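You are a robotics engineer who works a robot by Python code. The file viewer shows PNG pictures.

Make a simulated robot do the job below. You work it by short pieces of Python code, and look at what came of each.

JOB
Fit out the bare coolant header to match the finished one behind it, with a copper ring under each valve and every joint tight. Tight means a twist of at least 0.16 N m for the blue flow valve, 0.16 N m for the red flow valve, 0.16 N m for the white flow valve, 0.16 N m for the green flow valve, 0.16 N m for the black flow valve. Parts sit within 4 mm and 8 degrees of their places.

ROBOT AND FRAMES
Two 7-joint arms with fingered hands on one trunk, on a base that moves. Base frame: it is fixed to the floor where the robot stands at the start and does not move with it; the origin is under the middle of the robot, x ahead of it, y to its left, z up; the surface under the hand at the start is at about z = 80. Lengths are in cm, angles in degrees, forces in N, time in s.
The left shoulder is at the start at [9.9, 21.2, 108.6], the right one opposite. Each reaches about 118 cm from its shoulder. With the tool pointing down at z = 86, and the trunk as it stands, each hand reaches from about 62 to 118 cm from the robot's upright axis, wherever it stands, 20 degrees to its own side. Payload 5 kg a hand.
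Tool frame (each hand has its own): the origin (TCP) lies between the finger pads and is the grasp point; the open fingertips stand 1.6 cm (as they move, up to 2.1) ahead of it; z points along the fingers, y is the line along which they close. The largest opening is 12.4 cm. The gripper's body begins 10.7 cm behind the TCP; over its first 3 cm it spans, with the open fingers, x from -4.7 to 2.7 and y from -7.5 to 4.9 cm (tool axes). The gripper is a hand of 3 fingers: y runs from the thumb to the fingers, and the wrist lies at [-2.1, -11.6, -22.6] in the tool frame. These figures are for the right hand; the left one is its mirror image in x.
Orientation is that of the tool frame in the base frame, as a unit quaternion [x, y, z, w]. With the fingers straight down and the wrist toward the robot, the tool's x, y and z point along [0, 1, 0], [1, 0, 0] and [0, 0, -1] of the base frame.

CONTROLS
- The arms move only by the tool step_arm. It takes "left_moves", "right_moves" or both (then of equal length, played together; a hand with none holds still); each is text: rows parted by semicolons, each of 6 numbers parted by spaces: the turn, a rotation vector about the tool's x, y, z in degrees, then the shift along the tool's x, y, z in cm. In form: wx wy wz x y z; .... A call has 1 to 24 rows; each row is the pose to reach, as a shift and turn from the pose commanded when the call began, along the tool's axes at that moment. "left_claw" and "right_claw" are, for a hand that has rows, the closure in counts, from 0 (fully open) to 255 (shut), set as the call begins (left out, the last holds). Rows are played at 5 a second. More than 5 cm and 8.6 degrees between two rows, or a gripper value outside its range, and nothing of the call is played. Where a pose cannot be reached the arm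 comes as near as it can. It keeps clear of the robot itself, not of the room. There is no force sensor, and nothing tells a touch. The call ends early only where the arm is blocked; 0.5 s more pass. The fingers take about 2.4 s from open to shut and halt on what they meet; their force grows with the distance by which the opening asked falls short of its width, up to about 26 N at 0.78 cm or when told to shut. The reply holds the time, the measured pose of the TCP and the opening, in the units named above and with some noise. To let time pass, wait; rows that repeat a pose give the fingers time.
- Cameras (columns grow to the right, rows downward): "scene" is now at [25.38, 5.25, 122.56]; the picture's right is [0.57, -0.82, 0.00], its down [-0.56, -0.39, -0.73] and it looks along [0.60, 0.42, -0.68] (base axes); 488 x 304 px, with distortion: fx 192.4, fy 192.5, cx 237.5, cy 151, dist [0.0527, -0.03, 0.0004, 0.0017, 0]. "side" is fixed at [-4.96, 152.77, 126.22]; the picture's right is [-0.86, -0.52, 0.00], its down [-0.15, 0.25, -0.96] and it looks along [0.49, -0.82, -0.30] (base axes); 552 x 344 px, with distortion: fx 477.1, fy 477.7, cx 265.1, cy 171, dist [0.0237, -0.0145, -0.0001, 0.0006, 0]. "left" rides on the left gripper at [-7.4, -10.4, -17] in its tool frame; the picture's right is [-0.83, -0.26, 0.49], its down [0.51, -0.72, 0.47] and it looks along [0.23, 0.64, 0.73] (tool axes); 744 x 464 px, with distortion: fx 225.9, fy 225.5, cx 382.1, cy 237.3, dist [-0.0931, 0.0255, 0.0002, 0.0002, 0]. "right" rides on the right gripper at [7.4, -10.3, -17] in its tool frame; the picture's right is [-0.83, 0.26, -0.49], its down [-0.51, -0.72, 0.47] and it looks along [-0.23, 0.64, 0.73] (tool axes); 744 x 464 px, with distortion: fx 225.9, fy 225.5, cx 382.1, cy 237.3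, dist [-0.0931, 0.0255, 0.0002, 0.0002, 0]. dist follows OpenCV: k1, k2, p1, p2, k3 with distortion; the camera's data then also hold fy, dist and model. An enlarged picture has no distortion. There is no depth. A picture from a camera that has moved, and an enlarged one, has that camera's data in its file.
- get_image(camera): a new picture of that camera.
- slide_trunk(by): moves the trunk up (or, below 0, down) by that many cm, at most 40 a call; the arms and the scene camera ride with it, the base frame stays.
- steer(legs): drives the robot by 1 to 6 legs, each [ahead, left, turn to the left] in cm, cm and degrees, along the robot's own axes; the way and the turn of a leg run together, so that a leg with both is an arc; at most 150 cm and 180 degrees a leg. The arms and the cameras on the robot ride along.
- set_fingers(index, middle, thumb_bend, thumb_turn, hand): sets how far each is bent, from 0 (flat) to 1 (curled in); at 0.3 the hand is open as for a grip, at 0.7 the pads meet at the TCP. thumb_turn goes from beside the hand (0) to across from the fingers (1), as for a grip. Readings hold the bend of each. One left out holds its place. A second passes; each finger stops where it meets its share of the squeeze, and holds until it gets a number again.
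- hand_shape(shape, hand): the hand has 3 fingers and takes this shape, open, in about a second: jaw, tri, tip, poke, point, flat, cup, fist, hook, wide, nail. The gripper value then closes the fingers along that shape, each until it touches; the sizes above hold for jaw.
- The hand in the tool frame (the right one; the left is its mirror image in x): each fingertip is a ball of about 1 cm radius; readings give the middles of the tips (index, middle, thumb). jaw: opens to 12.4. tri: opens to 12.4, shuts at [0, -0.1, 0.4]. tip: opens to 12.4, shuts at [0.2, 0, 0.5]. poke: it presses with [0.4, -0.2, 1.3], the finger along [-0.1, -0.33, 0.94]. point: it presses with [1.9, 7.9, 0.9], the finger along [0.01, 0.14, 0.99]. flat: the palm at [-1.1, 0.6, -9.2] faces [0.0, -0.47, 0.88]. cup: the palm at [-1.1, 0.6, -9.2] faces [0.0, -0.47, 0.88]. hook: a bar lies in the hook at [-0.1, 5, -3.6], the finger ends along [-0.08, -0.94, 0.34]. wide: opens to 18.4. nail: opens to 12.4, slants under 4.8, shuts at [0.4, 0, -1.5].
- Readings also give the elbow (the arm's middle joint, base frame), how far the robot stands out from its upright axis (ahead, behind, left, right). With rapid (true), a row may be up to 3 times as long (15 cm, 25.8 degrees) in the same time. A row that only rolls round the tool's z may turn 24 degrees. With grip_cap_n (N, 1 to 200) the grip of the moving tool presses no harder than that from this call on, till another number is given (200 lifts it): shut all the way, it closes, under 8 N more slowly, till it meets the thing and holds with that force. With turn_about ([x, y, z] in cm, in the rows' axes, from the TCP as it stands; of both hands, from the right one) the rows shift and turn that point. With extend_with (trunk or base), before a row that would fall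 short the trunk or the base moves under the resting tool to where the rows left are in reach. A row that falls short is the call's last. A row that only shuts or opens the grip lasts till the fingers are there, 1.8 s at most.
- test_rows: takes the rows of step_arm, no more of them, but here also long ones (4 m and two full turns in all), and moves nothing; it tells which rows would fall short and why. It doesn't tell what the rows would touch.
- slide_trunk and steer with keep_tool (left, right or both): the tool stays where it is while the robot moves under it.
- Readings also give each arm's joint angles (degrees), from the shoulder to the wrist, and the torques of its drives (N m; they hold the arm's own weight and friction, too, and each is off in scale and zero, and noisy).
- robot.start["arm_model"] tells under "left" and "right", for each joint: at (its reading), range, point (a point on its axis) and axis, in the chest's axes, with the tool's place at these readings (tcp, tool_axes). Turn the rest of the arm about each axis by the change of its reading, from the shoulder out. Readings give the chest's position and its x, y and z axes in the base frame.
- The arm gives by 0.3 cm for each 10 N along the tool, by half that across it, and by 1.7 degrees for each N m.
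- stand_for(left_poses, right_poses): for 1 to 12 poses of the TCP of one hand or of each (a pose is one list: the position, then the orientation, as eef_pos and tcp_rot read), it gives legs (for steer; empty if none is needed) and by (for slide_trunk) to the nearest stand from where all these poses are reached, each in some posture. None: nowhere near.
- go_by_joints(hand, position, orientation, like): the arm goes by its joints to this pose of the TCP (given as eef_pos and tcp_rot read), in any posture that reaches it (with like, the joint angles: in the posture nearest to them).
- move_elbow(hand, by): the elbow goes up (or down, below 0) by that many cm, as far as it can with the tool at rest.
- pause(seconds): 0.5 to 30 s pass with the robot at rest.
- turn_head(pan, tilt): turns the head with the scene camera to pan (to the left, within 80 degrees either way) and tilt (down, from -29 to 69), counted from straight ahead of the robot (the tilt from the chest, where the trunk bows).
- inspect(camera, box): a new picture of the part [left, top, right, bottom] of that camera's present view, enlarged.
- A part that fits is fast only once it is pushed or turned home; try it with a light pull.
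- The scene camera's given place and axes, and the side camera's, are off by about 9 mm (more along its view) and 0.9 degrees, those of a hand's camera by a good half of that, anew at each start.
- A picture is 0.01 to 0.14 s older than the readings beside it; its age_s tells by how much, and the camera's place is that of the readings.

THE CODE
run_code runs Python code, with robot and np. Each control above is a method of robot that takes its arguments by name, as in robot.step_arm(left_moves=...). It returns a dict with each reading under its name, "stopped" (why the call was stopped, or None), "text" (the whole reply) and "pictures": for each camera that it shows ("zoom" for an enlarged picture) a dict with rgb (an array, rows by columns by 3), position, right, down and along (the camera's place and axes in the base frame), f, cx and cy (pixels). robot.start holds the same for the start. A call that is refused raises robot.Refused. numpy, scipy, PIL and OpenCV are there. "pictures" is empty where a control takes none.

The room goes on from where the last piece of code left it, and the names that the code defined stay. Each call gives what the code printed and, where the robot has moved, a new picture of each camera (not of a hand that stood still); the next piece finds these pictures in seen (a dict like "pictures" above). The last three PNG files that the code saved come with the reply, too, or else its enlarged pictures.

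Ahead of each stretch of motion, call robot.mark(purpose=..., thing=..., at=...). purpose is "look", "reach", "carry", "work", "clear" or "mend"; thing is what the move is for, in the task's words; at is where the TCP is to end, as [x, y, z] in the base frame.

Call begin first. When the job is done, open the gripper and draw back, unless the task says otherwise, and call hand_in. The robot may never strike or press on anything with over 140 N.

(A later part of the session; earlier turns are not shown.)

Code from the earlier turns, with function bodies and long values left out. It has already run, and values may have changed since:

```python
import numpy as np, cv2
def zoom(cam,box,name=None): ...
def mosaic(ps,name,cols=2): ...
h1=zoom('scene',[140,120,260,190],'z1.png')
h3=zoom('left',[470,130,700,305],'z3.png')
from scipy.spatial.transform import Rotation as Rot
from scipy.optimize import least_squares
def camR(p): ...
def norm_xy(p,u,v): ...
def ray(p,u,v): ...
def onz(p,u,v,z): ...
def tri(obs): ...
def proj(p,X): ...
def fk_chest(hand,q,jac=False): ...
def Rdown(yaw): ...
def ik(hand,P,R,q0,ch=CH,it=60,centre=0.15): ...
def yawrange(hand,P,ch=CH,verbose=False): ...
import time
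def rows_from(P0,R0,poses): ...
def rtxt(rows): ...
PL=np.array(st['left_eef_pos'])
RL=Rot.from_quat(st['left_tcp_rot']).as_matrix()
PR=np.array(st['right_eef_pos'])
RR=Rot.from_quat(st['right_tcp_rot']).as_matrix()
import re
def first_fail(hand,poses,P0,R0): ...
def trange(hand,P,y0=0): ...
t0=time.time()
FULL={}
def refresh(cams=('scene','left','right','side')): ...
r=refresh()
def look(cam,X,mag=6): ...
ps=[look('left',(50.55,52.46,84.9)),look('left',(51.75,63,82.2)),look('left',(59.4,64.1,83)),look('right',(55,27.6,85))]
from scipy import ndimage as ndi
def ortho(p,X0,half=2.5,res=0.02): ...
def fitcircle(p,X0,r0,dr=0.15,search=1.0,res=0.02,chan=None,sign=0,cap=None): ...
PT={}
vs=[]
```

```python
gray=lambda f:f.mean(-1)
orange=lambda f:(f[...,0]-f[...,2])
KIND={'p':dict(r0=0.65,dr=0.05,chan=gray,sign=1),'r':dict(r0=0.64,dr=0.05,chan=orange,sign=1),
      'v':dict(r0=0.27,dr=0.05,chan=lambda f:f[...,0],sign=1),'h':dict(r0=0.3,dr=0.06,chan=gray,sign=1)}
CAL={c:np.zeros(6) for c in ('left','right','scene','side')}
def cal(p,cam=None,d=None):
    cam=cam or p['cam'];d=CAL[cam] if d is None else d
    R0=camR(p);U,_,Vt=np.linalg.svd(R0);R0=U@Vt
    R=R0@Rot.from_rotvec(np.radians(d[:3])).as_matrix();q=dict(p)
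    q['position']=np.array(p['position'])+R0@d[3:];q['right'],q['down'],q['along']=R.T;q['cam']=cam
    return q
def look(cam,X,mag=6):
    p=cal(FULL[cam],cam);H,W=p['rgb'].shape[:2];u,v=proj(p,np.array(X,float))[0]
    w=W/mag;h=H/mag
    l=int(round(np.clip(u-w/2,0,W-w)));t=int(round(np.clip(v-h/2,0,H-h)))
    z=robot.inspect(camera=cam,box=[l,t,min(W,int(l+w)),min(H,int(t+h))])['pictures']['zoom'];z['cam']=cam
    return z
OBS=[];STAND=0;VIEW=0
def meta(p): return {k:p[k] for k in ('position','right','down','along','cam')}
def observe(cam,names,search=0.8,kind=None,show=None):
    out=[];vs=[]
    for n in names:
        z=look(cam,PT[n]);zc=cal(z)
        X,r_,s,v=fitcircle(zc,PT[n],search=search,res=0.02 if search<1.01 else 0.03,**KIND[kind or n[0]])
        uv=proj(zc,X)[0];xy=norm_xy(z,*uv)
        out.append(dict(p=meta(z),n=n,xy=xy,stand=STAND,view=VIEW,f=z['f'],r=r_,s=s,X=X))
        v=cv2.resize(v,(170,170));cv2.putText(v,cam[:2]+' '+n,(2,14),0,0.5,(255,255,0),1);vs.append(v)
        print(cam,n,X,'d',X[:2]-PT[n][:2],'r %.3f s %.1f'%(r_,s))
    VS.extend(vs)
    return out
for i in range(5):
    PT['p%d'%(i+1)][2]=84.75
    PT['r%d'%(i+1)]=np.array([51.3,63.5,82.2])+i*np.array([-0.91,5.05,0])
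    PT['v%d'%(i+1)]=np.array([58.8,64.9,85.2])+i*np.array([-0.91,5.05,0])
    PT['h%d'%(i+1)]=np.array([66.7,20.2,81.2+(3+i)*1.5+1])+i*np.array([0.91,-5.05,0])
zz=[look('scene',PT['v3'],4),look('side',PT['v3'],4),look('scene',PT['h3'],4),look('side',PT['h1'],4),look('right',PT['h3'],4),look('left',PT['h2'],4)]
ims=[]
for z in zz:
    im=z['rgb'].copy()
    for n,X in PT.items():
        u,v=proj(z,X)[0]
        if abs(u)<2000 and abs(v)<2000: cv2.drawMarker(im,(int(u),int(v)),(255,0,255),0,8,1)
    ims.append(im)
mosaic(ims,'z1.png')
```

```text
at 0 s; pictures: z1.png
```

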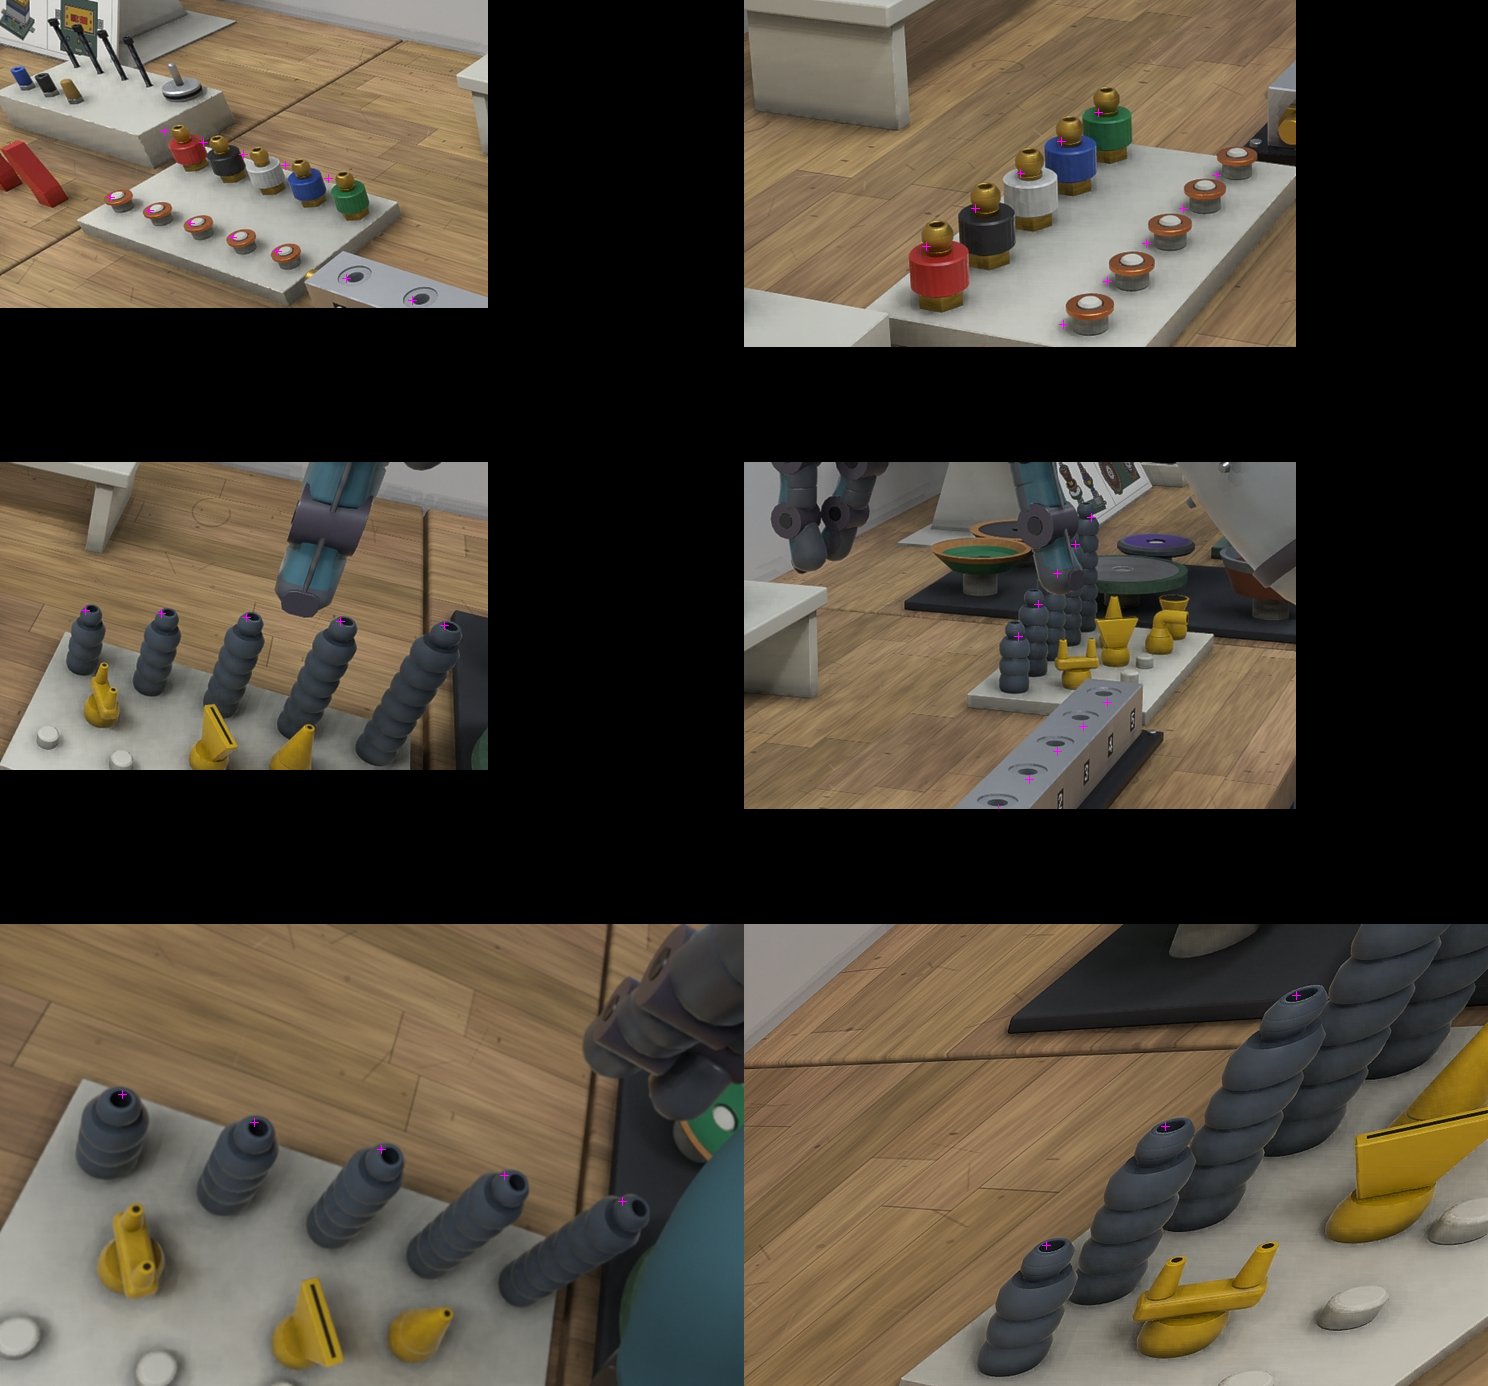

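```python
def man(z,cam,d,off=(0,0),sig=1.0):
    z=dict(z);z['cam']=cam
    return [dict(p=meta(z),n=n,xy=norm_xy(z,u-off[0],v-off[1]),stand=STAND,view=VIEW,f=z['f']/sig) for n,(u,v) in d.items()]
SE={0:np.zeros(3)};REF=0;VOFF={}
PRI={'left':(0.4,0.4),'right':(0.4,0.4),'scene':(0.7,0.7),'side':(0.7,0.7)}
def BA(obs,extra=None,verbose=True,vs=(0.04,0.05)):
    names=sorted({o['n'] for o in obs});cams=list(CAL);sts=[s for s in SE if s!=REF]
    views=sorted({(o['view'],o['p']['cam']) for o in obs if o['p']['cam']!='side'})
    ni={n:i for i,n in enumerate(names)};vi={v:i for i,v in enumerate(views)}
    x0=np.concatenate([np.concatenate([CAL[c] for c in cams]),np.concatenate([PT[n] for n in names])]+[SE[s] for s in sts]+[VOFF.get(v,np.zeros(6)) for v in views])
    R0=[];
    for o in obs:
        U,_,Vt=np.linalg.svd(camR(o['p']));R0.append(U@Vt)
    R0=np.array(R0);C0=np.array([o['p']['position'] for o in obs]);ci=np.array([cams.index(o['p']['cam']) for o in obs])
    pi=np.array([ni[o['n']] for o in obs]);xy=np.array([o['xy'] for o in obs]);F=np.array([o['f'] for o in obs])
    si=np.array([(sts.index(o['stand']) if o['stand']!=REF and o['p']['cam']!='side' else -1) for o in obs])
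    wi=np.array([vi.get((o['view'],o['p']['cam']),-1) for o in obs])
    a=24+3*len(names);b=a+3*len(sts)
    def res(x,raw=False):
        c=x[:24].reshape(4,6);P=x[24:a].reshape(-1,3);s=np.vstack([x[a:b].reshape(-1,3),np.zeros(3)]);V=np.vstack([x[b:].reshape(-1,6),np.zeros(6)])
        X=P[pi];ss=s[si];an=np.radians(ss[:,2]);X=X-np.array([55,40,0])
        X=np.stack([X[:,0]*np.cos(an)-X[:,1]*np.sin(an)+ss[:,0],X[:,0]*np.sin(an)+X[:,1]*np.cos(an)+ss[:,1],X[:,2]],1)+np.array([55,40,0])
        d=c[ci]+V[wi]
        Y=np.einsum('nji,nj->ni',R0,X-C0)-d[:,3:]
        Y=Rot.from_rotvec(np.radians(d[:,:3])).inv().apply(Y)
        e=(Y[:,:2]/Y[:,2:]-xy)
        if raw: return e*Y[:,2:]*10
        pr=np.concatenate([np.r_[c[i,:3]/PRI[k][0],c[i,3:]/PRI[k][1]] for i,k in enumerate(cams)])
        out=[(e*F[:,None]/0.7).ravel(),pr,(s[:-1]/np.array([2,2,2])).ravel(),(V[:-1]/np.array([vs[0]]*3+[vs[1]]*3)).ravel(),(x[24:a]-x0[24:a])/3]
        if extra: out.append(extra({n:P[i] for n,i in ni.items()},{k:c[i] for i,k in enumerate(cams)}))
        return np.concatenate(out)
    sol=least_squares(res,x0,loss='soft_l1',f_scale=2.0);x=sol.x
    for i,k in enumerate(cams): CAL[k]=x[6*i:6*i+6].copy()
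    for n,i in ni.items(): PT[n]=x[24+3*i:27+3*i].copy()
    for i,s in enumerate(sts): SE[s]=x[a+3*i:a+3*i+3].copy()
    for v,i in vi.items(): VOFF[v]=x[b+6*i:b+6*i+6].copy()
    e=res(x,True)
    if verbose:
        cov=np.linalg.pinv(sol.jac.T@sol.jac);sd=np.sqrt(np.diag(cov))
        for i,k in enumerate(cams): print(k,CAL[k],'sd',sd[6*i:6*i+6])
        for n,i in ni.items(): print(n,PT[n],sd[24+3*i:27+3*i])
        print('SE',SE,'rms mm',np.sqrt((e**2).mean()))
        for o,r_ in zip(obs,e):
            if np.linalg.norm(r_)>0.7: print('  out',o['p']['cam'],o['n'],o['view'],r_)
    return e
seed=[]
seed+=man(zz[0],'scene',dict(v1=(345,174),v2=(301,162),v3=(259,150),v4=(219,139),v5=(179,128),r1=(286,252),r2=(241,237),r3=(198,223),r4=(157,210),r5=(118,197),p1=(355,277),p2=(421,299)))
seed+=man(zz[1],'side',dict(v1=(1106,89),v2=(1069,118),v3=(1029,150),v4=(985,185),v5=(937,224),r1=(1237,156),r2=(1204,188),r3=(1169,224),r4=(1131,263),r5=(1089,306)),(744,0))
seed+=man(zz[2],'scene',dict(h1=(92,609),h2=(168,613),h3=(253,617),h4=(347,622),h5=(452,627)),(0,462))
seed+=man(zz[3],'side',dict(h1=(1015,623),h2=(1033,591),p5=(1104,693),p4=(1081,718),p3=(1056,744),p2=(1028,772),p1=(998,803)),(744,462))
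seed+=man(zz[4],'right',dict(h1=(120,1100),h2=(257,1129),h3=(390,1156),h4=(516,1183),h5=(639,1208)),(0,924))
seed+=man(zz[5],'left',dict(h1=(1049,1246),h2=(1172,1126),h3=(1302,995)),(744,924))
seed+=man(ps[0],'left',dict(p1=(358,263),p2=(555,116)))
seed+=man(ps[1],'left',dict(v1=(943,41),v2=(813,144),r1=(1134,276),r2=(992,383)),(744,0))
seed+=man(ps[3],'right',dict(p5=(1069,713)),(744,462))
seed+=man(h1,'scene',dict(p3=(222,120),p4=(297,145),p5=(378,172)))+man(h3,'left',dict(p3=(346,201),p4=(440,131),p5=(538,56)))
e=BA(seed)
VS=[];o0=[]
o0+=observe('left',['p1','p2','p3','p4','p5','r1','r2','r3','v1','v2','v3','h1','h2','h3'],0.3)
o0+=observe('scene',list(PT),0.3)
o0+=observe('right',['p4','p5','h1','h2','h3','h4','h5'],0.3)
o0+=observe('side',['p1','p2','p3','p4','p5','r1','r2','r3','r4','r5','v1','v2','v3','v4','v5'],0.3)
mosaic(VS,'z1.png',8)
```

```text
left [ 0.17  0.25 -0.04 -0.15 -0.17  0.  ] sd [0.28 0.29 0.21 0.29 0.28 0.28]
right [ 0.38  0.01 -0.03 -0.3   0.01  0.54] sd [0.38 0.32 0.24 0.34 0.31 0.31]
scene [ 0.2  -0.84 -0.71  0.09  0.26 -1.27] sd [0.38 0.26 0.24 0.37 0.41 0.38]
side [-0.2   0.42 -0.25 -0.48  0.1   0.01] sd [0.23 0.23 0.38 0.52 0.5  0.61]
h1 [66.42 20.2  87.2 ] [0.35 0.33 0.37]
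h2 [67.31 15.11 88.73] [0.36 0.34 0.37]
h3 [68.31 10.01 90.18] [0.37 0.36 0.38]
h4 [69.28  4.93 91.65] [0.38 0.39 0.39]
h5 [70.29 -0.18 93.15] [0.39 0.41 0.39]
p1 [49.89 52.84 84.9 ] [0.3  0.29 0.31]
p2 [51.07 46.54 84.91] [0.3  0.29 0.32]
p3 [52.22 40.28 84.93] [0.3  0.29 0.32]
p4 [53.39 34.05 84.95] [0.31 0.29 0.33]
p5 [54.6  27.8  85.02] [0.32 0.3  0.35]
r1 [49.85 62.85 83.02] [0.3  0.3  0.32]
r2 [48.88 67.98 83.04] [0.3  0.3  0.32]
r3 [47.9  73.14 83.02] [0.31 0.32 0.33]
r4 [46.91 78.25 83.  ] [0.32 0.33 0.33]
r5 [45.94 83.38 82.98] [0.33 0.34 0.34]
v1 [58.13 64.35 86.08] [0.31 0.3  0.33]
v2 [57.13 69.55 86.1 ] [0.31 0.31 0.33]
v3 [56.2  74.58 86.08] [0.32 0.32 0.33]
v4 [55.24 79.69 86.04] [0.33 0.33 0.34]
v5 [54.18 84.91 86.05] [0.33 0.34 0.35]
SE {0: array([0., 0., 0.])} rms mm 0.219160803830196
  out scene v2 0 [-0.97 -0.27]
  out side h2 0 [ 1.09 -0.07]
left p1 [49.89 52.84 84.9 ] d [-0.01 -0.  ] r 0.665 s 5.0
left p2 [51.07 46.55 84.91] d [0.   0.01] r 0.668 s 4.7
left p3 [52.26 40.29 84.93] d [0.04 0.02] r 0.665 s 4.7
left p4 [53.44 34.03 84.95] d [ 0.05 -0.02] r 0.662 s 5.2
left p5 [54.59 27.84 85.02] d [-0.01  0.04] r 0.661 s 4.5
left r1 [49.84 62.85 83.02] d [-0.01  0.01] r 0.679 s 3.6
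left r2 [48.87 67.98 83.04] d [-0.01 -0.  ] r 0.685 s 4.0
left r3 [47.9  73.13 83.02] d [ 0.   -0.01] r 0.673 s 4.0
left v1 [57.92 64.39 86.08] d [-0.2   0.03] r 0.278 s 3.0
left v2 [56.88 69.49 86.1 ] d [-0.25 -0.06] r 0.229 s 3.1
left v3 [56.08 74.65 86.08] d [-0.12  0.07] r 0.360 s 3.1
left h1 [66.42 20.13 87.2 ] d [ 0.   -0.08] r 0.384 s 3.9
left h2 [67.34 15.13 88.73] d [0.03 0.01] r 0.387 s 3.6
left h3 [68.33 10.01 90.18] d [ 0.01 -0.  ] r 0.390 s 3.8
scene p1 [49.86 52.89 84.9 ] d [-0.03  0.05] r 0.652 s 4.0
scene p2 [51.05 46.6  84.91] d [-0.02  0.05] r 0.655 s 4.1
scene p3 [52.24 40.32 84.93] d [0.02 0.05] r 0.652 s 4.1
scene p4 [53.42 34.06 84.95] d [0.03 0.01] r 0.655 s 4.4
scene p5 [54.55 27.78 85.02] d [-0.05 -0.02] r 0.652 s 4.5
scene r1 [49.9  63.03 83.02] d [0.06 0.18] r 0.682 s 2.7
scene v1 [58.1  64.61 86.08] d [-0.03  0.26] r 0.360 s 3.7
scene h1 [66.44 20.22 87.2 ] d [0.02 0.01] r 0.378 s 3.4
scene r2 [48.9  68.15 83.04] d [0.02 0.17] r 0.673 s 2.6
scene v2 [57.09 69.71 86.1 ] d [-0.04  0.16] r 0.360 s 3.7
scene h2 [67.34 15.12 88.73] d [0.03 0.01] r 0.378 s 3.4
scene r3 [47.92 73.28 83.02] d [0.02 0.14] r 0.679 s 2.6
scene v3 [56.13 74.84 86.08] d [-0.07  0.26] r 0.360 s 3.7
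scene h3 [68.32 10.06 90.18] d [0.   0.05] r 0.381 s 3.5
scene r4 [46.96 78.46 83.  ] d [0.05 0.21] r 0.670 s 2.4
scene v4 [55.16 80.01 86.04] d [-0.08  0.32] r 0.360 s 3.6
scene h4 [69.32  4.99 91.65] d [0.04 0.06] r 0.381 s 3.5
scene r5 [45.97 83.59 82.98] d [0.03 0.21] r 0.667 s 2.4
scene v5 [54.22 85.18 86.05] d [0.04 0.27] r 0.360 s 3.4
scene h5 [70.26 -0.08 93.15] d [-0.02  0.11] r 0.381 s 3.4
right p4 [53.42 34.1  84.95] d [0.03 0.05] r 0.658 s 5.7
right p5 [54.61 27.82 85.02] d [0.01 0.02] r 0.655 s 5.8
right h1 [66.44 20.2  87.2 ] d [ 0.02 -0.01] r 0.387 s 3.5
right h2 [67.38 15.1  88.73] d [ 0.08 -0.01] r 0.387 s 3.6
right h3 [68.35 10.02 90.18] d [0.04 0.01] r 0.384 s 3.4
right h4 [69.32  4.92 91.65] d [ 0.05 -0.01] r 0.384 s 3.2
right h5 [70.28 -0.18 93.15] d [-0.    0.01] r 0.381 s 3.0
side p1 [49.96 52.78 84.9 ] d [ 0.07 -0.06] r 0.658 s 3.2
side p2 [51.16 46.43 84.91] d [ 0.09 -0.11] r 0.658 s 2.8
side p3 [52.35 40.17 84.93] d [ 0.13 -0.11] r 0.658 s 2.9
side p4 [53.55 33.82 84.95] d [ 0.16 -0.23] r 0.662 s 2.7
side p5 [54.65 27.71 85.02] d [ 0.05 -0.09] r 0.662 s 2.6
side r1 [50.01 62.54 83.02] d [ 0.16 -0.3 ] r 0.670 s 2.0
side r2 [49.   67.74 83.04] d [ 0.12 -0.24] r 0.661 s 2.1
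side r3 [48.01 72.9  83.02] d [ 0.12 -0.24] r 0.645 s 2.2
side r4 [47.06 77.97 83.  ] d [ 0.15 -0.28] r 0.664 s 2.3
side r5 [46.1  83.11 82.98] d [ 0.16 -0.27] r 0.658 s 2.4
side v1 [58.07 64.47 86.08] d [-0.06  0.12] r 0.360 s 3.3
side v2 [57.03 69.67 86.1 ] d [-0.1   0.12] r 0.360 s 3.1
side v3 [56.09 74.73 86.08] d [-0.11  0.15] r 0.360 s 3.4
side v4 [55.15 79.81 86.04] d [-0.09  0.12] r 0.360 s 3.4
side v5 [54.18 84.95 86.05] d [0.   0.04] r 0.360 s 3.7
at 0 s; pictures: z1.png
```

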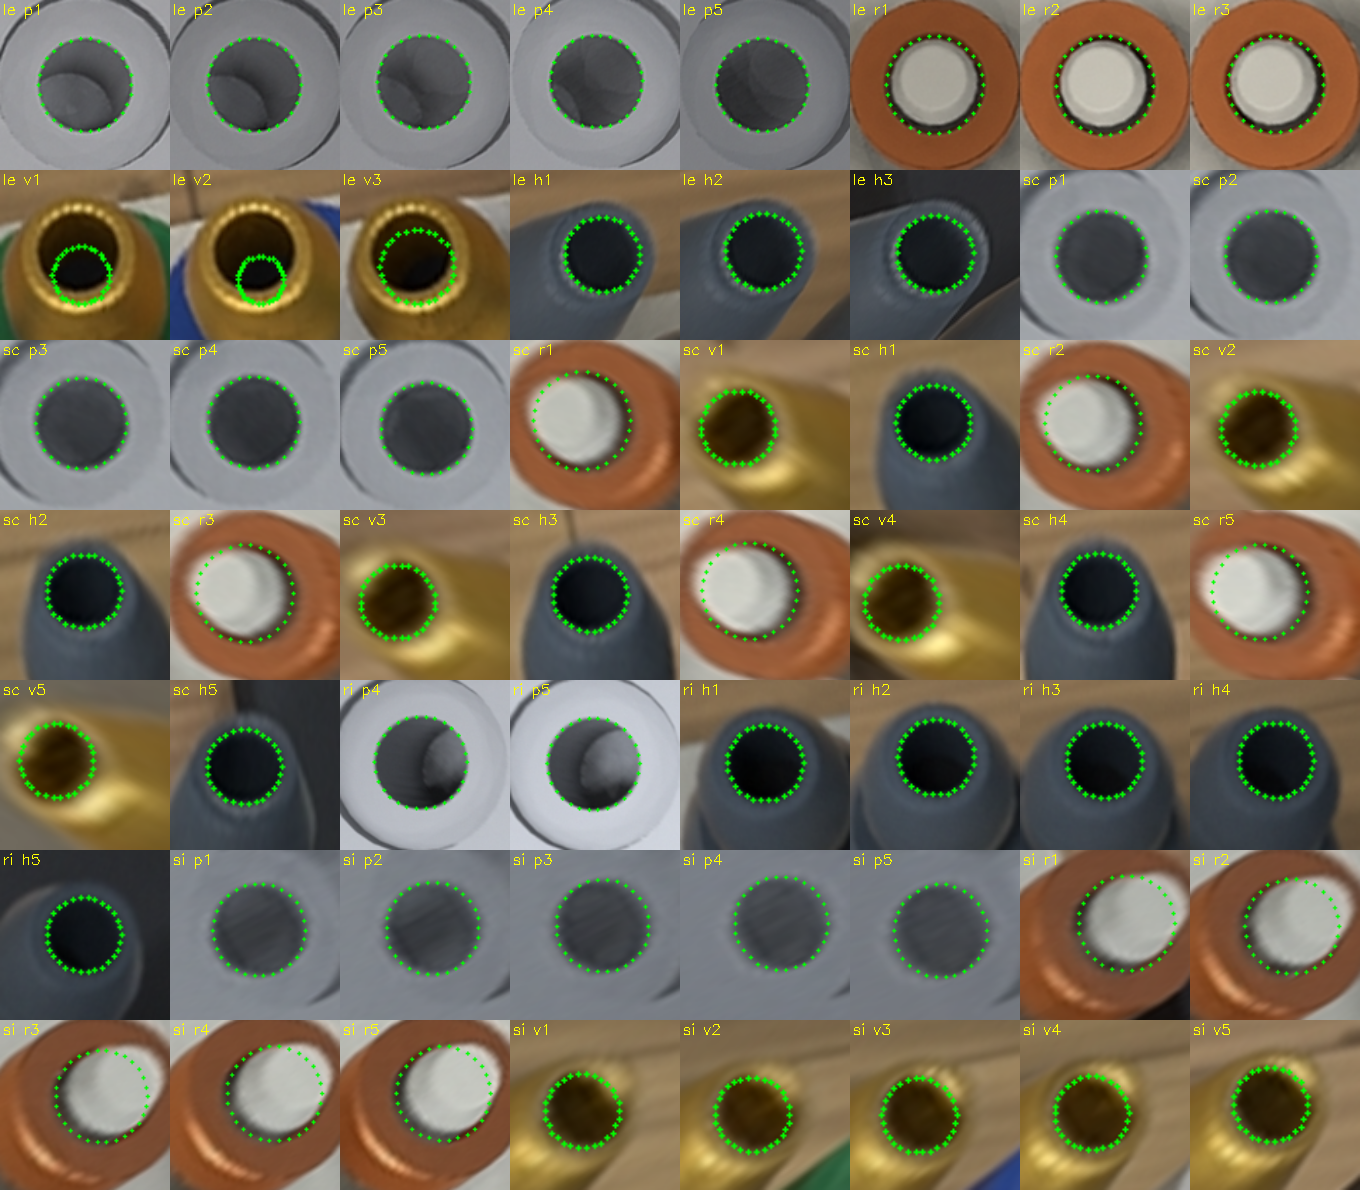

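```python
KIND['v']=dict(r0=0.385,dr=0.0,chan=lambda f:np.sqrt(f[...,0]+5)*12,sign=1)
KIND['h']=dict(r0=0.385,dr=0.0,chan=gray,sign=1)
KIND['p']=dict(r0=0.66,dr=0.0,chan=gray,sign=1)
KIND['r']=dict(r0=1.25,dr=0.1,chan=lambda f:100*(f[...,0]-f[...,1])/(f[...,0]+f[...,1]+10),sign=-1)
VS=[]
o0=[o for o in o0 if o['n'][0] in 'ph']
o0+=observe('left',['r1','r2','r3','v1','v2','v3'],0.3)
o0+=observe('scene',[n for n in PT if n[0] in 'rv'],0.4)
o0+=observe('side',[n for n in PT if n[0] in 'rv'],0.4)
mosaic(VS,'z1.png',8)
def level(P,c):
    out=[]
    for k in 'prv':
        z=np.array([P[k+str(i)][2] for i in range(1,6) if k+str(i) in P])
        if len(z): out+=list((z-z.mean())/0.01)
    z=np.array([P['h'+str(i)][2] for i in range(1,6)]);out+=list(np.diff(z,2)/0.01)
    return np.array(out)
OBS=o0
e=BA(OBS,level)
```

```text
left r1 [49.84 62.85 83.02] d [-0.  0.] r 1.206 s 2.2
left r2 [48.87 67.98 83.04] d [-0.02  0.  ] r 1.209 s 2.2
left r3 [47.91 73.13 83.02] d [ 0.01 -0.01] r 1.212 s 2.1
left v1 [58.16 64.42 86.08] d [0.03 0.07] r 0.385 s 4.6
left v2 [57.17 69.56 86.1 ] d [0.03 0.  ] r 0.385 s 4.4
left v3 [56.23 74.71 86.08] d [0.03 0.13] r 0.385 s 4.5
scene r1 [49.81 62.84 83.02] d [-0.03 -0.  ] r 1.248 s 1.4
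scene v1 [58.09 64.62 86.08] d [-0.04  0.27] r 0.385 s 2.7
scene r2 [48.82 67.94 83.04] d [-0.06 -0.04] r 1.255 s 1.3
scene v2 [57.09 69.73 86.1 ] d [-0.04  0.18] r 0.385 s 2.8
scene r3 [47.84 73.04 83.02] d [-0.06 -0.1 ] r 1.258 s 1.2
scene v3 [56.12 74.84 86.08] d [-0.08  0.26] r 0.385 s 2.7
scene r4 [46.88 78.2  83.  ] d [-0.02 -0.05] r 1.267 s 1.2
scene v4 [55.16 80.02 86.04] d [-0.08  0.33] r 0.385 s 2.6
scene r5 [45.88 83.29 82.98] d [-0.05 -0.09] r 1.258 s 1.0
scene v5 [54.18 85.17 86.05] d [-0.    0.27] r 0.385 s 2.6
side r1 [49.64 63.2  83.02] d [-0.2   0.35] r 1.156 s 1.0
side v1 [58.06 64.47 86.08] d [-0.07  0.12] r 0.385 s 2.4
side r2 [48.98 67.74 83.04] d [ 0.09 -0.24] r 1.141 s 1.1
side v2 [57.03 69.66 86.1 ] d [-0.1   0.11] r 0.385 s 2.3
side r3 [48.02 72.88 83.02] d [ 0.12 -0.26] r 1.156 s 1.2
side v3 [56.09 74.73 86.08] d [-0.11  0.15] r 0.385 s 2.5
side r4 [47.06 77.99 83.  ] d [ 0.15 -0.26] r 1.150 s 1.3
side v4 [55.15 79.81 86.04] d [-0.09  0.12] r 0.385 s 2.5
side r5 [46.09 83.12 82.98] d [ 0.15 -0.26] r 1.156 s 1.4
side v5 [54.17 84.93 86.05] d [-0.01  0.03] r 0.385 s 2.8
left [ 0.47  0.36 -0.04 -0.09 -0.01  0.06] sd [0.3  0.24 0.17 0.27 0.27 0.26]
right [-0.07  0.    0.01 -0.18 -0.11  0.4 ] sd [0.32 0.23 0.2  0.31 0.29 0.28]
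scene [-0.25 -0.65 -0.37 -0.12 -0.18 -1.62] sd [0.3  0.2  0.17 0.32 0.33 0.35]
side [-0.08  0.13  0.57  0.37  0.15  0.07] sd [0.17 0.21 0.35 0.48 0.42 0.6 ]
h1 [66.24 20.06 87.34] [0.33 0.31 0.31]
h2 [67.2  14.98 88.83] [0.34 0.32 0.31]
h3 [68.14  9.89 90.32] [0.34 0.34 0.3 ]
h4 [69.09  4.81 91.81] [0.35 0.36 0.3 ]
h5 [70.03 -0.28 93.29] [0.36 0.39 0.3 ]
p1 [49.79 52.79 85.11] [0.29 0.25 0.3 ]
p2 [50.95 46.54 85.11] [0.29 0.25 0.3 ]
p3 [52.13 40.29 85.11] [0.29 0.26 0.3 ]
p4 [53.3  34.03 85.11] [0.3  0.27 0.3 ]
p5 [54.47 27.78 85.11] [0.3  0.28 0.3 ]
r1 [49.77 62.72 83.27] [0.3  0.26 0.31]
r2 [48.8  67.78 83.28] [0.3  0.27 0.31]
r3 [47.86 72.87 83.28] [0.31 0.28 0.31]
r4 [46.92 77.94 83.28] [0.31 0.29 0.31]
r5 [45.96 83.04 83.27] [0.32 0.3  0.31]
v1 [57.99 64.25 86.35] [0.31 0.26 0.32]
v2 [57.02 69.35 86.35] [0.31 0.27 0.32]
v3 [56.08 74.43 86.35] [0.31 0.28 0.32]
v4 [55.12 79.54 86.35] [0.32 0.29 0.32]
v5 [54.16 84.63 86.35] [0.32 0.31 0.32]
SE {0: array([0., 0., 0.])} rms mm 0.2172712632875363
  out side r1 0 [ 0.11 -2.1 ]
at 0 s; pictures: z1.png
```

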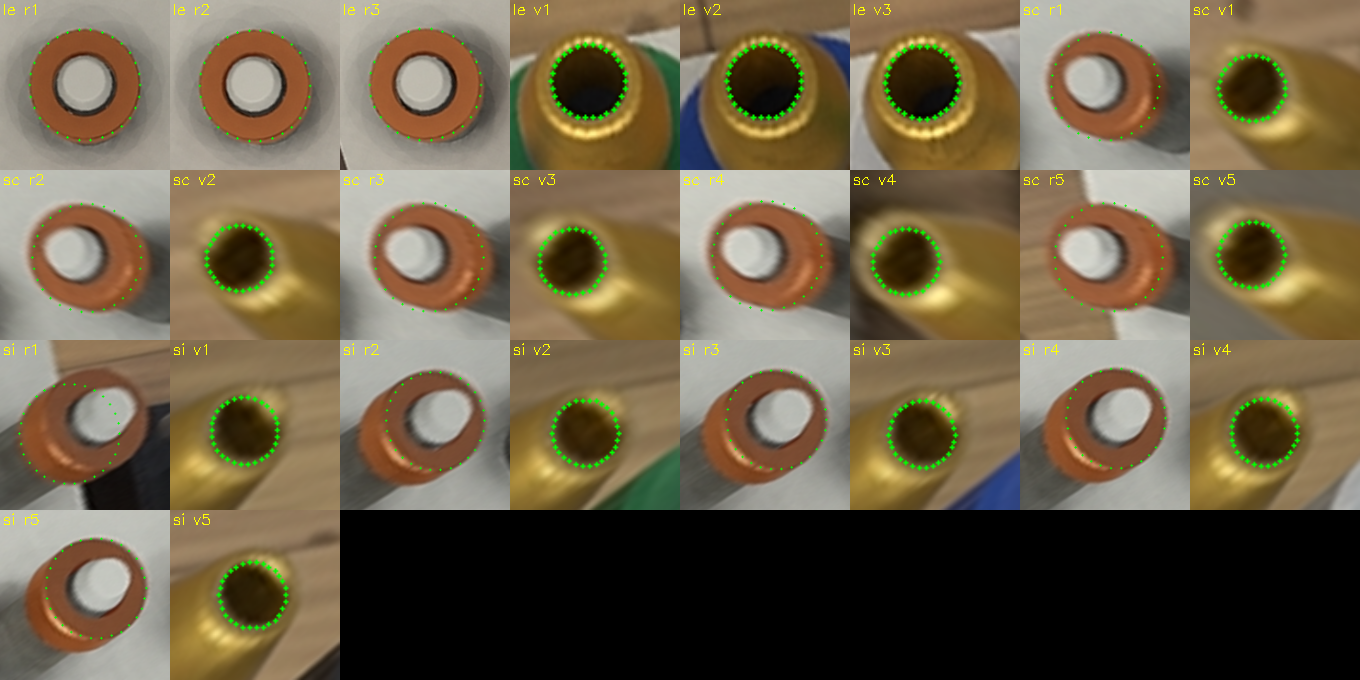

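```python
def vortho(p,X0,w=2.5,lo=-6,hi=1,res=0.0125,grid=True,absz=True,dirv=None):
    d=np.array(X0[:2])-p['position'][:2];d/=np.linalg.norm(d);s=np.array([d[1],-d[0],0]) if dirv is None else np.array(dirv)
    a=np.arange(-w,w,res);b=np.arange(hi,lo,-res);B,A=np.meshgrid(b,a,indexing='ij')
    P=np.array(X0)+A[...,None]*s+B[...,None]*np.array([0,0,1.])
    uv=proj(p,P.reshape(-1,3)).reshape(len(b),len(a),2).astype(np.float32)
    im=cv2.remap(p['rgb'],uv[...,0],uv[...,1],cv2.INTER_CUBIC)
    if grid:
        ov=im.copy()
        z0=X0[2] if absz else 0
        for z in np.arange(np.ceil((z0+lo)*2)/2,z0+hi,0.5):
            y=int(round((hi-(z-z0))/res));cv2.line(ov,(0,y),(len(a),y),(255,255,0) if z%1==0 else (0,255,255),1)
            if z%1==0: cv2.putText(im,'%d'%z,(0,y-2),0,0.45,(255,255,255),1);cv2.putText(ov,'%d'%z,(0,y-2),0,0.45,(255,255,255),1)
        for x in np.arange(-int(w),w,1.0):
            xx=int(round((x+w)/res));cv2.line(ov,(xx,0),(xx,len(b)),(255,0,255) if x==0 else (255,255,0),1)
        im=cv2.addWeighted(ov,0.35,im,0.65,0)
    return im
def vview(cam,X,lo=-6,hi=1,w=2.5,res=0.0125,mag=6,**k):
    z=cal(look(cam,np.array(X)+[0,0,(lo+hi)/2],mag));return vortho(z,np.array(X),w,lo,hi,res,**k)
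ims=[vview('side',PT['v5'],-6,1),vview('side',PT['r5'],-3,4),vview('side',PT['h1'],-6.5,.5),vview('side',PT['p1'],-5.5,1.5,w=3)]
mosaic(ims,'z1.png',4)
# pattern
zs=cal(look('side',(84,59,97),5));zc=cal(look('scene',(86,47,97),4));zl=cal(look('left',(85,53,97),4))
mosaic([zs,zc,zl],'z2.png',2)
```

```text
at 0 s; pictures: z1.png, z2.png
```

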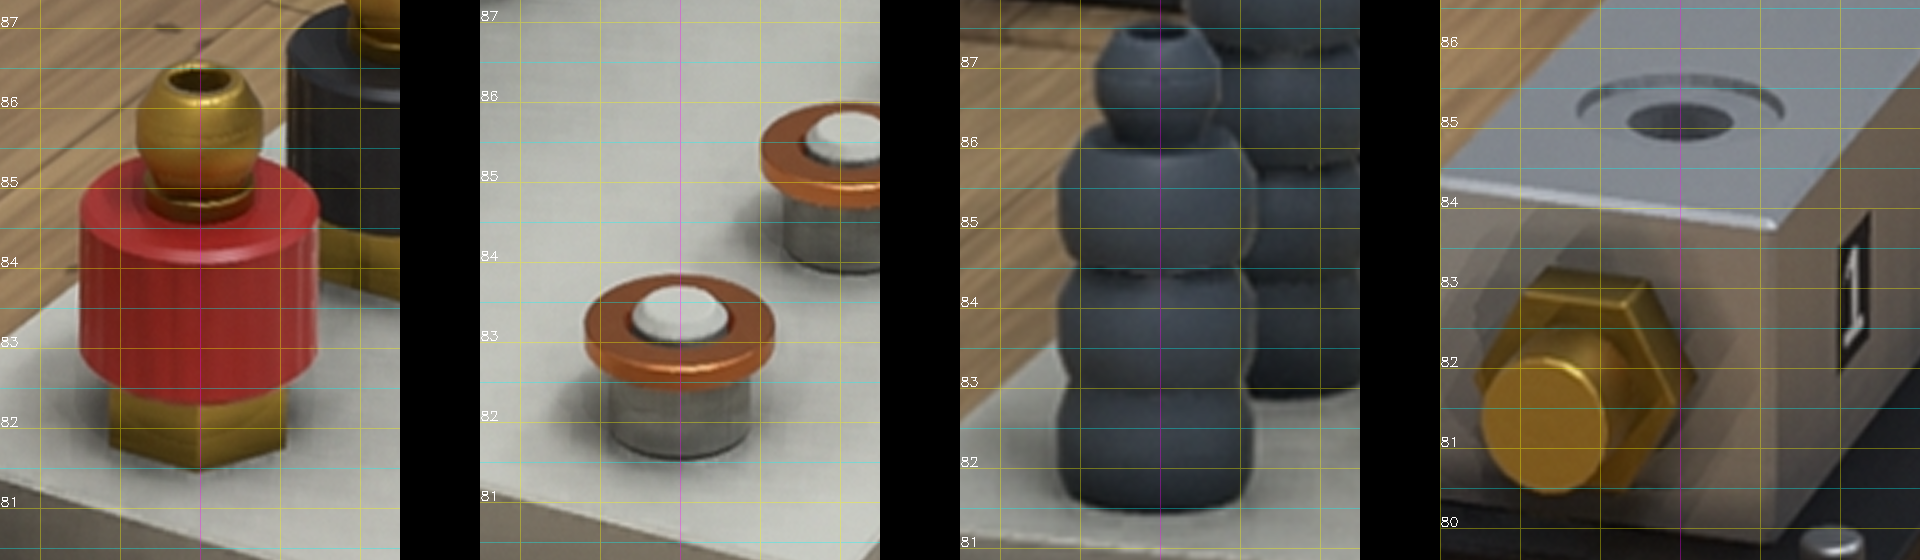

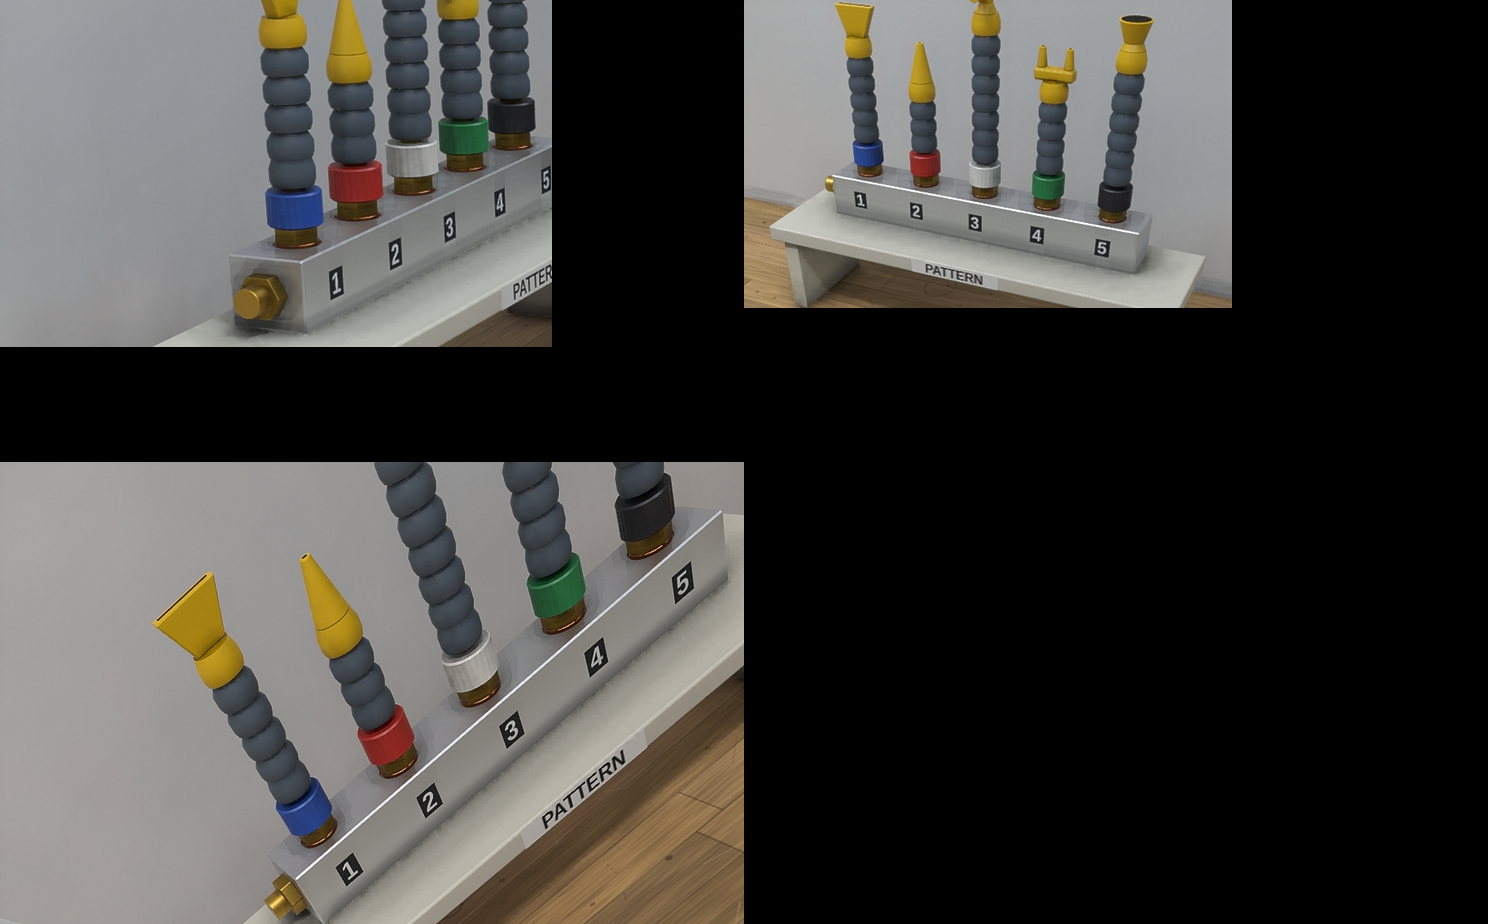

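```python
OBS=[o for o in OBS if not (o['n']=='r1' and o['p']['cam']=='side') and not (o['n'][0]=='r' and o['p']['cam']=='scene')]
pat=[np.array([83.4,59.3,106.0]),np.array([85.7,46.8,109.0]),np.array([86.9,40.5,105.0])]
PZ=[[cal(look(c,X,6)) for c in ('scene','side','left')] for X in pat]
def up(im,s): return cv2.resize(im,None,fx=s,fy=s,interpolation=cv2.INTER_CUBIC)
mosaic([z for row in PZ for z in row],'z1.png',3)
```

```text
at 0 s; pictures: none, as the robot has not moved
```

View /workdir/runs/start0/z1.png

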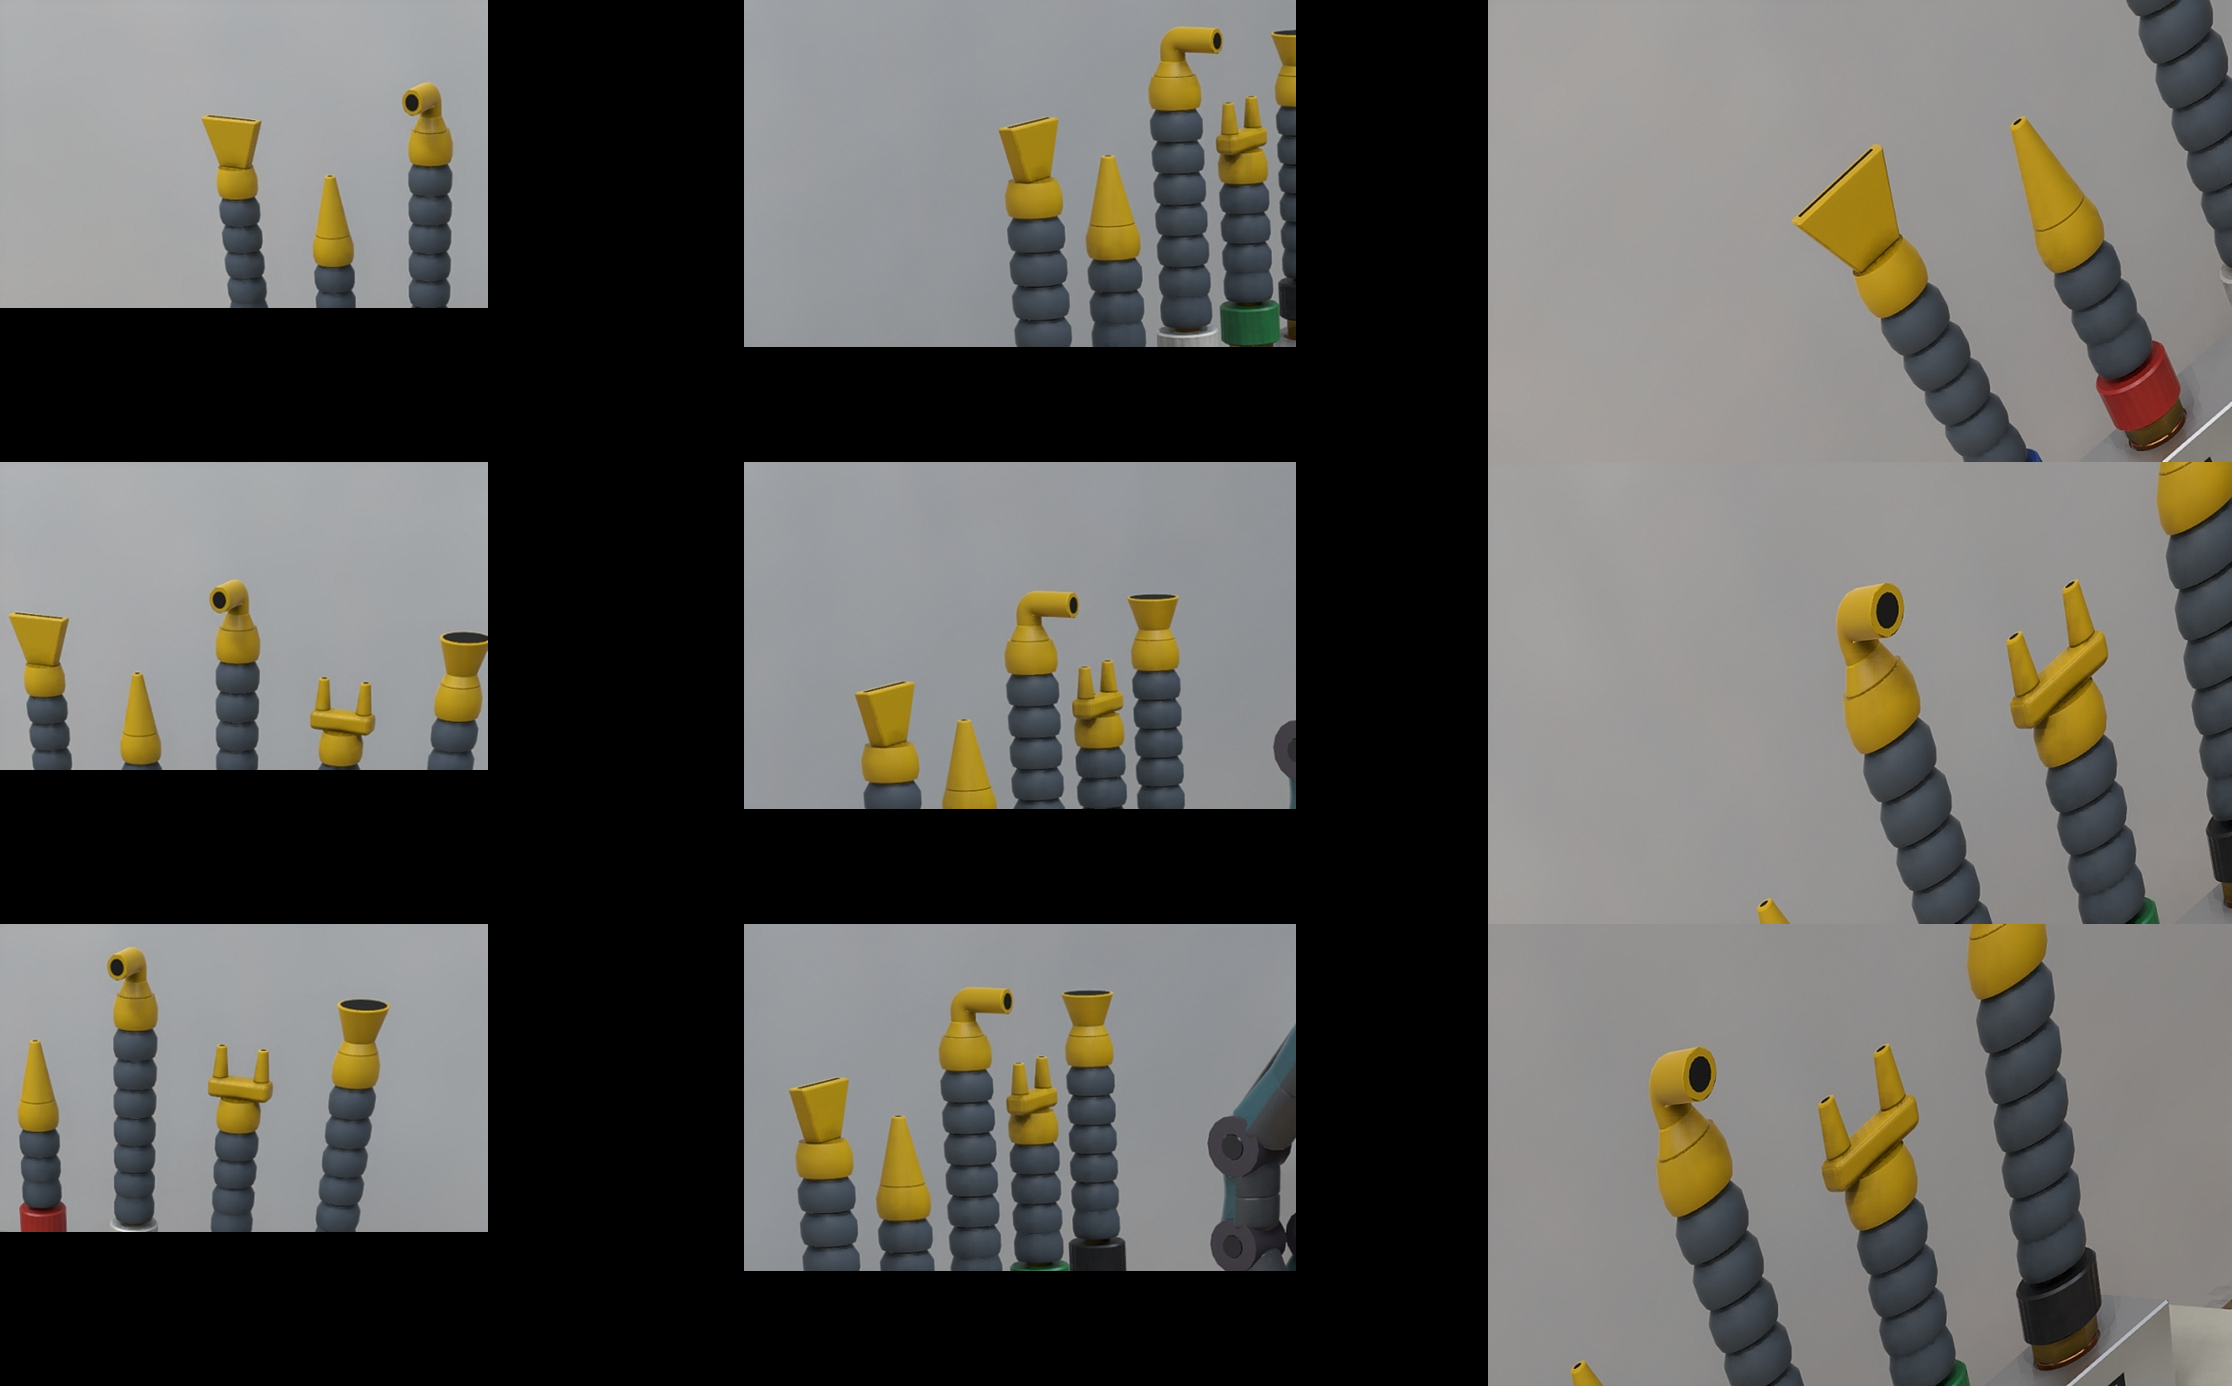

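```python
def T3(row,pts):
    return tri([(PZ[row][k],u-744*k,v-462*row) for k,(u,v) in enumerate(pts) if u is not None])
fa=T3(0,[(204,116),(1001,127),(1796,220)]);fb=T3(0,[(260,121),(1056,118),(1879,147)])
cone=T3(0,[(330,176),(1107,156),(2019,121)]);em=T3(1,[(219,599),(1073,605),(1888,609)])
ta=T3(2,[(221,1046),(1018,1063),(1826,1099)]);tb=T3(2,[(263,1050),(1041,1056),(1882,1048)])
fl=T3(2,[(363,1005),(1087,993),(None,None)])
for n,x in zip('fa fb cone em ta tb fl'.split(),(fa,fb,cone,em,ta,tb,fl)): print(n,x)
hd=lambda a,b:np.degrees(np.arctan2(*(a-b)[1::-1]))
print('header',hd(PT['p1'],PT['p5']),'pattern',hd((fa[0]+fb[0])/2,fl[0]),'flat',hd(fa[0],fb[0]),'twin',hd(ta[0],tb[0]))
ax3=((fa[0]+fb[0])/2+fl[0])/2;print('elbow',hd(em[0],ax3),np.linalg.norm((em[0]-ax3)[:2]))
PATX=[(fa[0]+fb[0])/2,cone[0],ax3,(ta[0]+tb[0])/2,fl[0]]
ims=[vview('side',np.r_[PATX[i][:2],0],91,112,2,0.025,3.5) for i in range(5)]
mosaic(ims,'z1.png',5)
```

```text
fa (array([ 82.44,  61.02, 108.2 ]), [0.16, 0.25, 0.14])
fb (array([ 82.91,  57.3 , 108.18]), [0.08, 0.14, 0.15])
cone (array([ 83.85,  52.92, 105.81]), [0.09, 0.16, 0.08])
em (array([ 82.59,  46.23, 110.41]), [0.07, 0.14, 0.07])
ta (array([ 85.91,  41.61, 106.72]), [0.12, 0.18, 0.06])
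tb (array([ 86.36,  39.25, 106.74]), [0.1, 0.19, 0.09])
fl (array([ 87.28,  34.17, 109.35]), [0.14, 0.14])
header 100.61384553120719 pattern 100.45295883404852 flat 97.28517834720816 twin 100.72612718156955
elbow -169.7778265090087 2.426595772911315
at 0 s; pictures: z1.png
```

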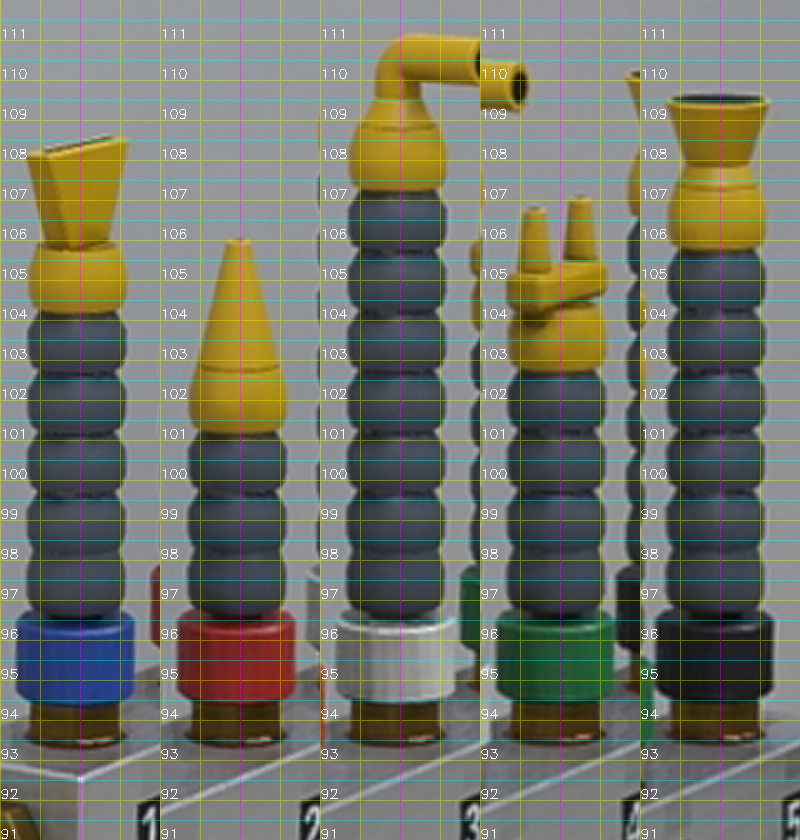

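```python
robot.mark(purpose='reach',thing='copper ring',at=[49.8,62.7,92])
r=robot.steer(legs=[[-7.1,-2.0,10.6]])
print(r['text'])
```

```text
t: 1.5
left_eef_pos: [25.87, 72.07, 103.99]
left_tcp_rot: [0.64, 0.768, -0.001, 0.0]
left_grip_width: 12.37
left_shape: jaw
left_bend: [0.3, 0.3, 0.3, 0.97]
left_fingertips: [[-0.93, 7.12, 0.42], [1.64, 7.19, 0.48], [-0.03, -7.29, 0.13]]
left_joint angles: [19.7, 65.7, 66.4, 112.6, 80.6, -104.8, 0.1]
left_joint torques: [10.01, 40.49, 16.0, 1.15, 0.44, 0.5, 0.14]
left_elbow: [-12.26, 63.38, 92.12]
right_eef_pos: [50.68, 14.38, 105.11]
right_tcp_rot: [0.639, 0.769, 0.0, -0.001]
right_grip_width: 12.37
right_shape: jaw
right_bend: [0.3, 0.3, 0.3, 0.97]
right_fingertips: [[0.85, 7.05, 0.4], [-1.61, 7.14, 0.44], [-0.04, -7.17, 0.26]]
right_joint angles: [127.2, 22.3, -64.6, 124.0, 66.1, -115.2, 88.7]
right_joint torques: [40.14, -1.73, 15.08, -2.08, -1.11, -0.08, 0.16]
right_elbow: [54.03, -28.84, 110.76]
trunk travel left (down, up): [-27.5, 28.8]
robot x, y, heading: [-6.61, -2.61, 10.2]
stands out: [69.2, 29.8, 76.8, 44.7]
chest position: [1.22, -1.02, 109.8]
chest axes: [[0.7945, 0.1472, -0.5891], [-0.1823, 0.9832, -0.0001], [0.5792, 0.1075, 0.808]]
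head pan, tilt: [34.7, 42.9]
at 2 s; pictures: scene, right, left, side
```

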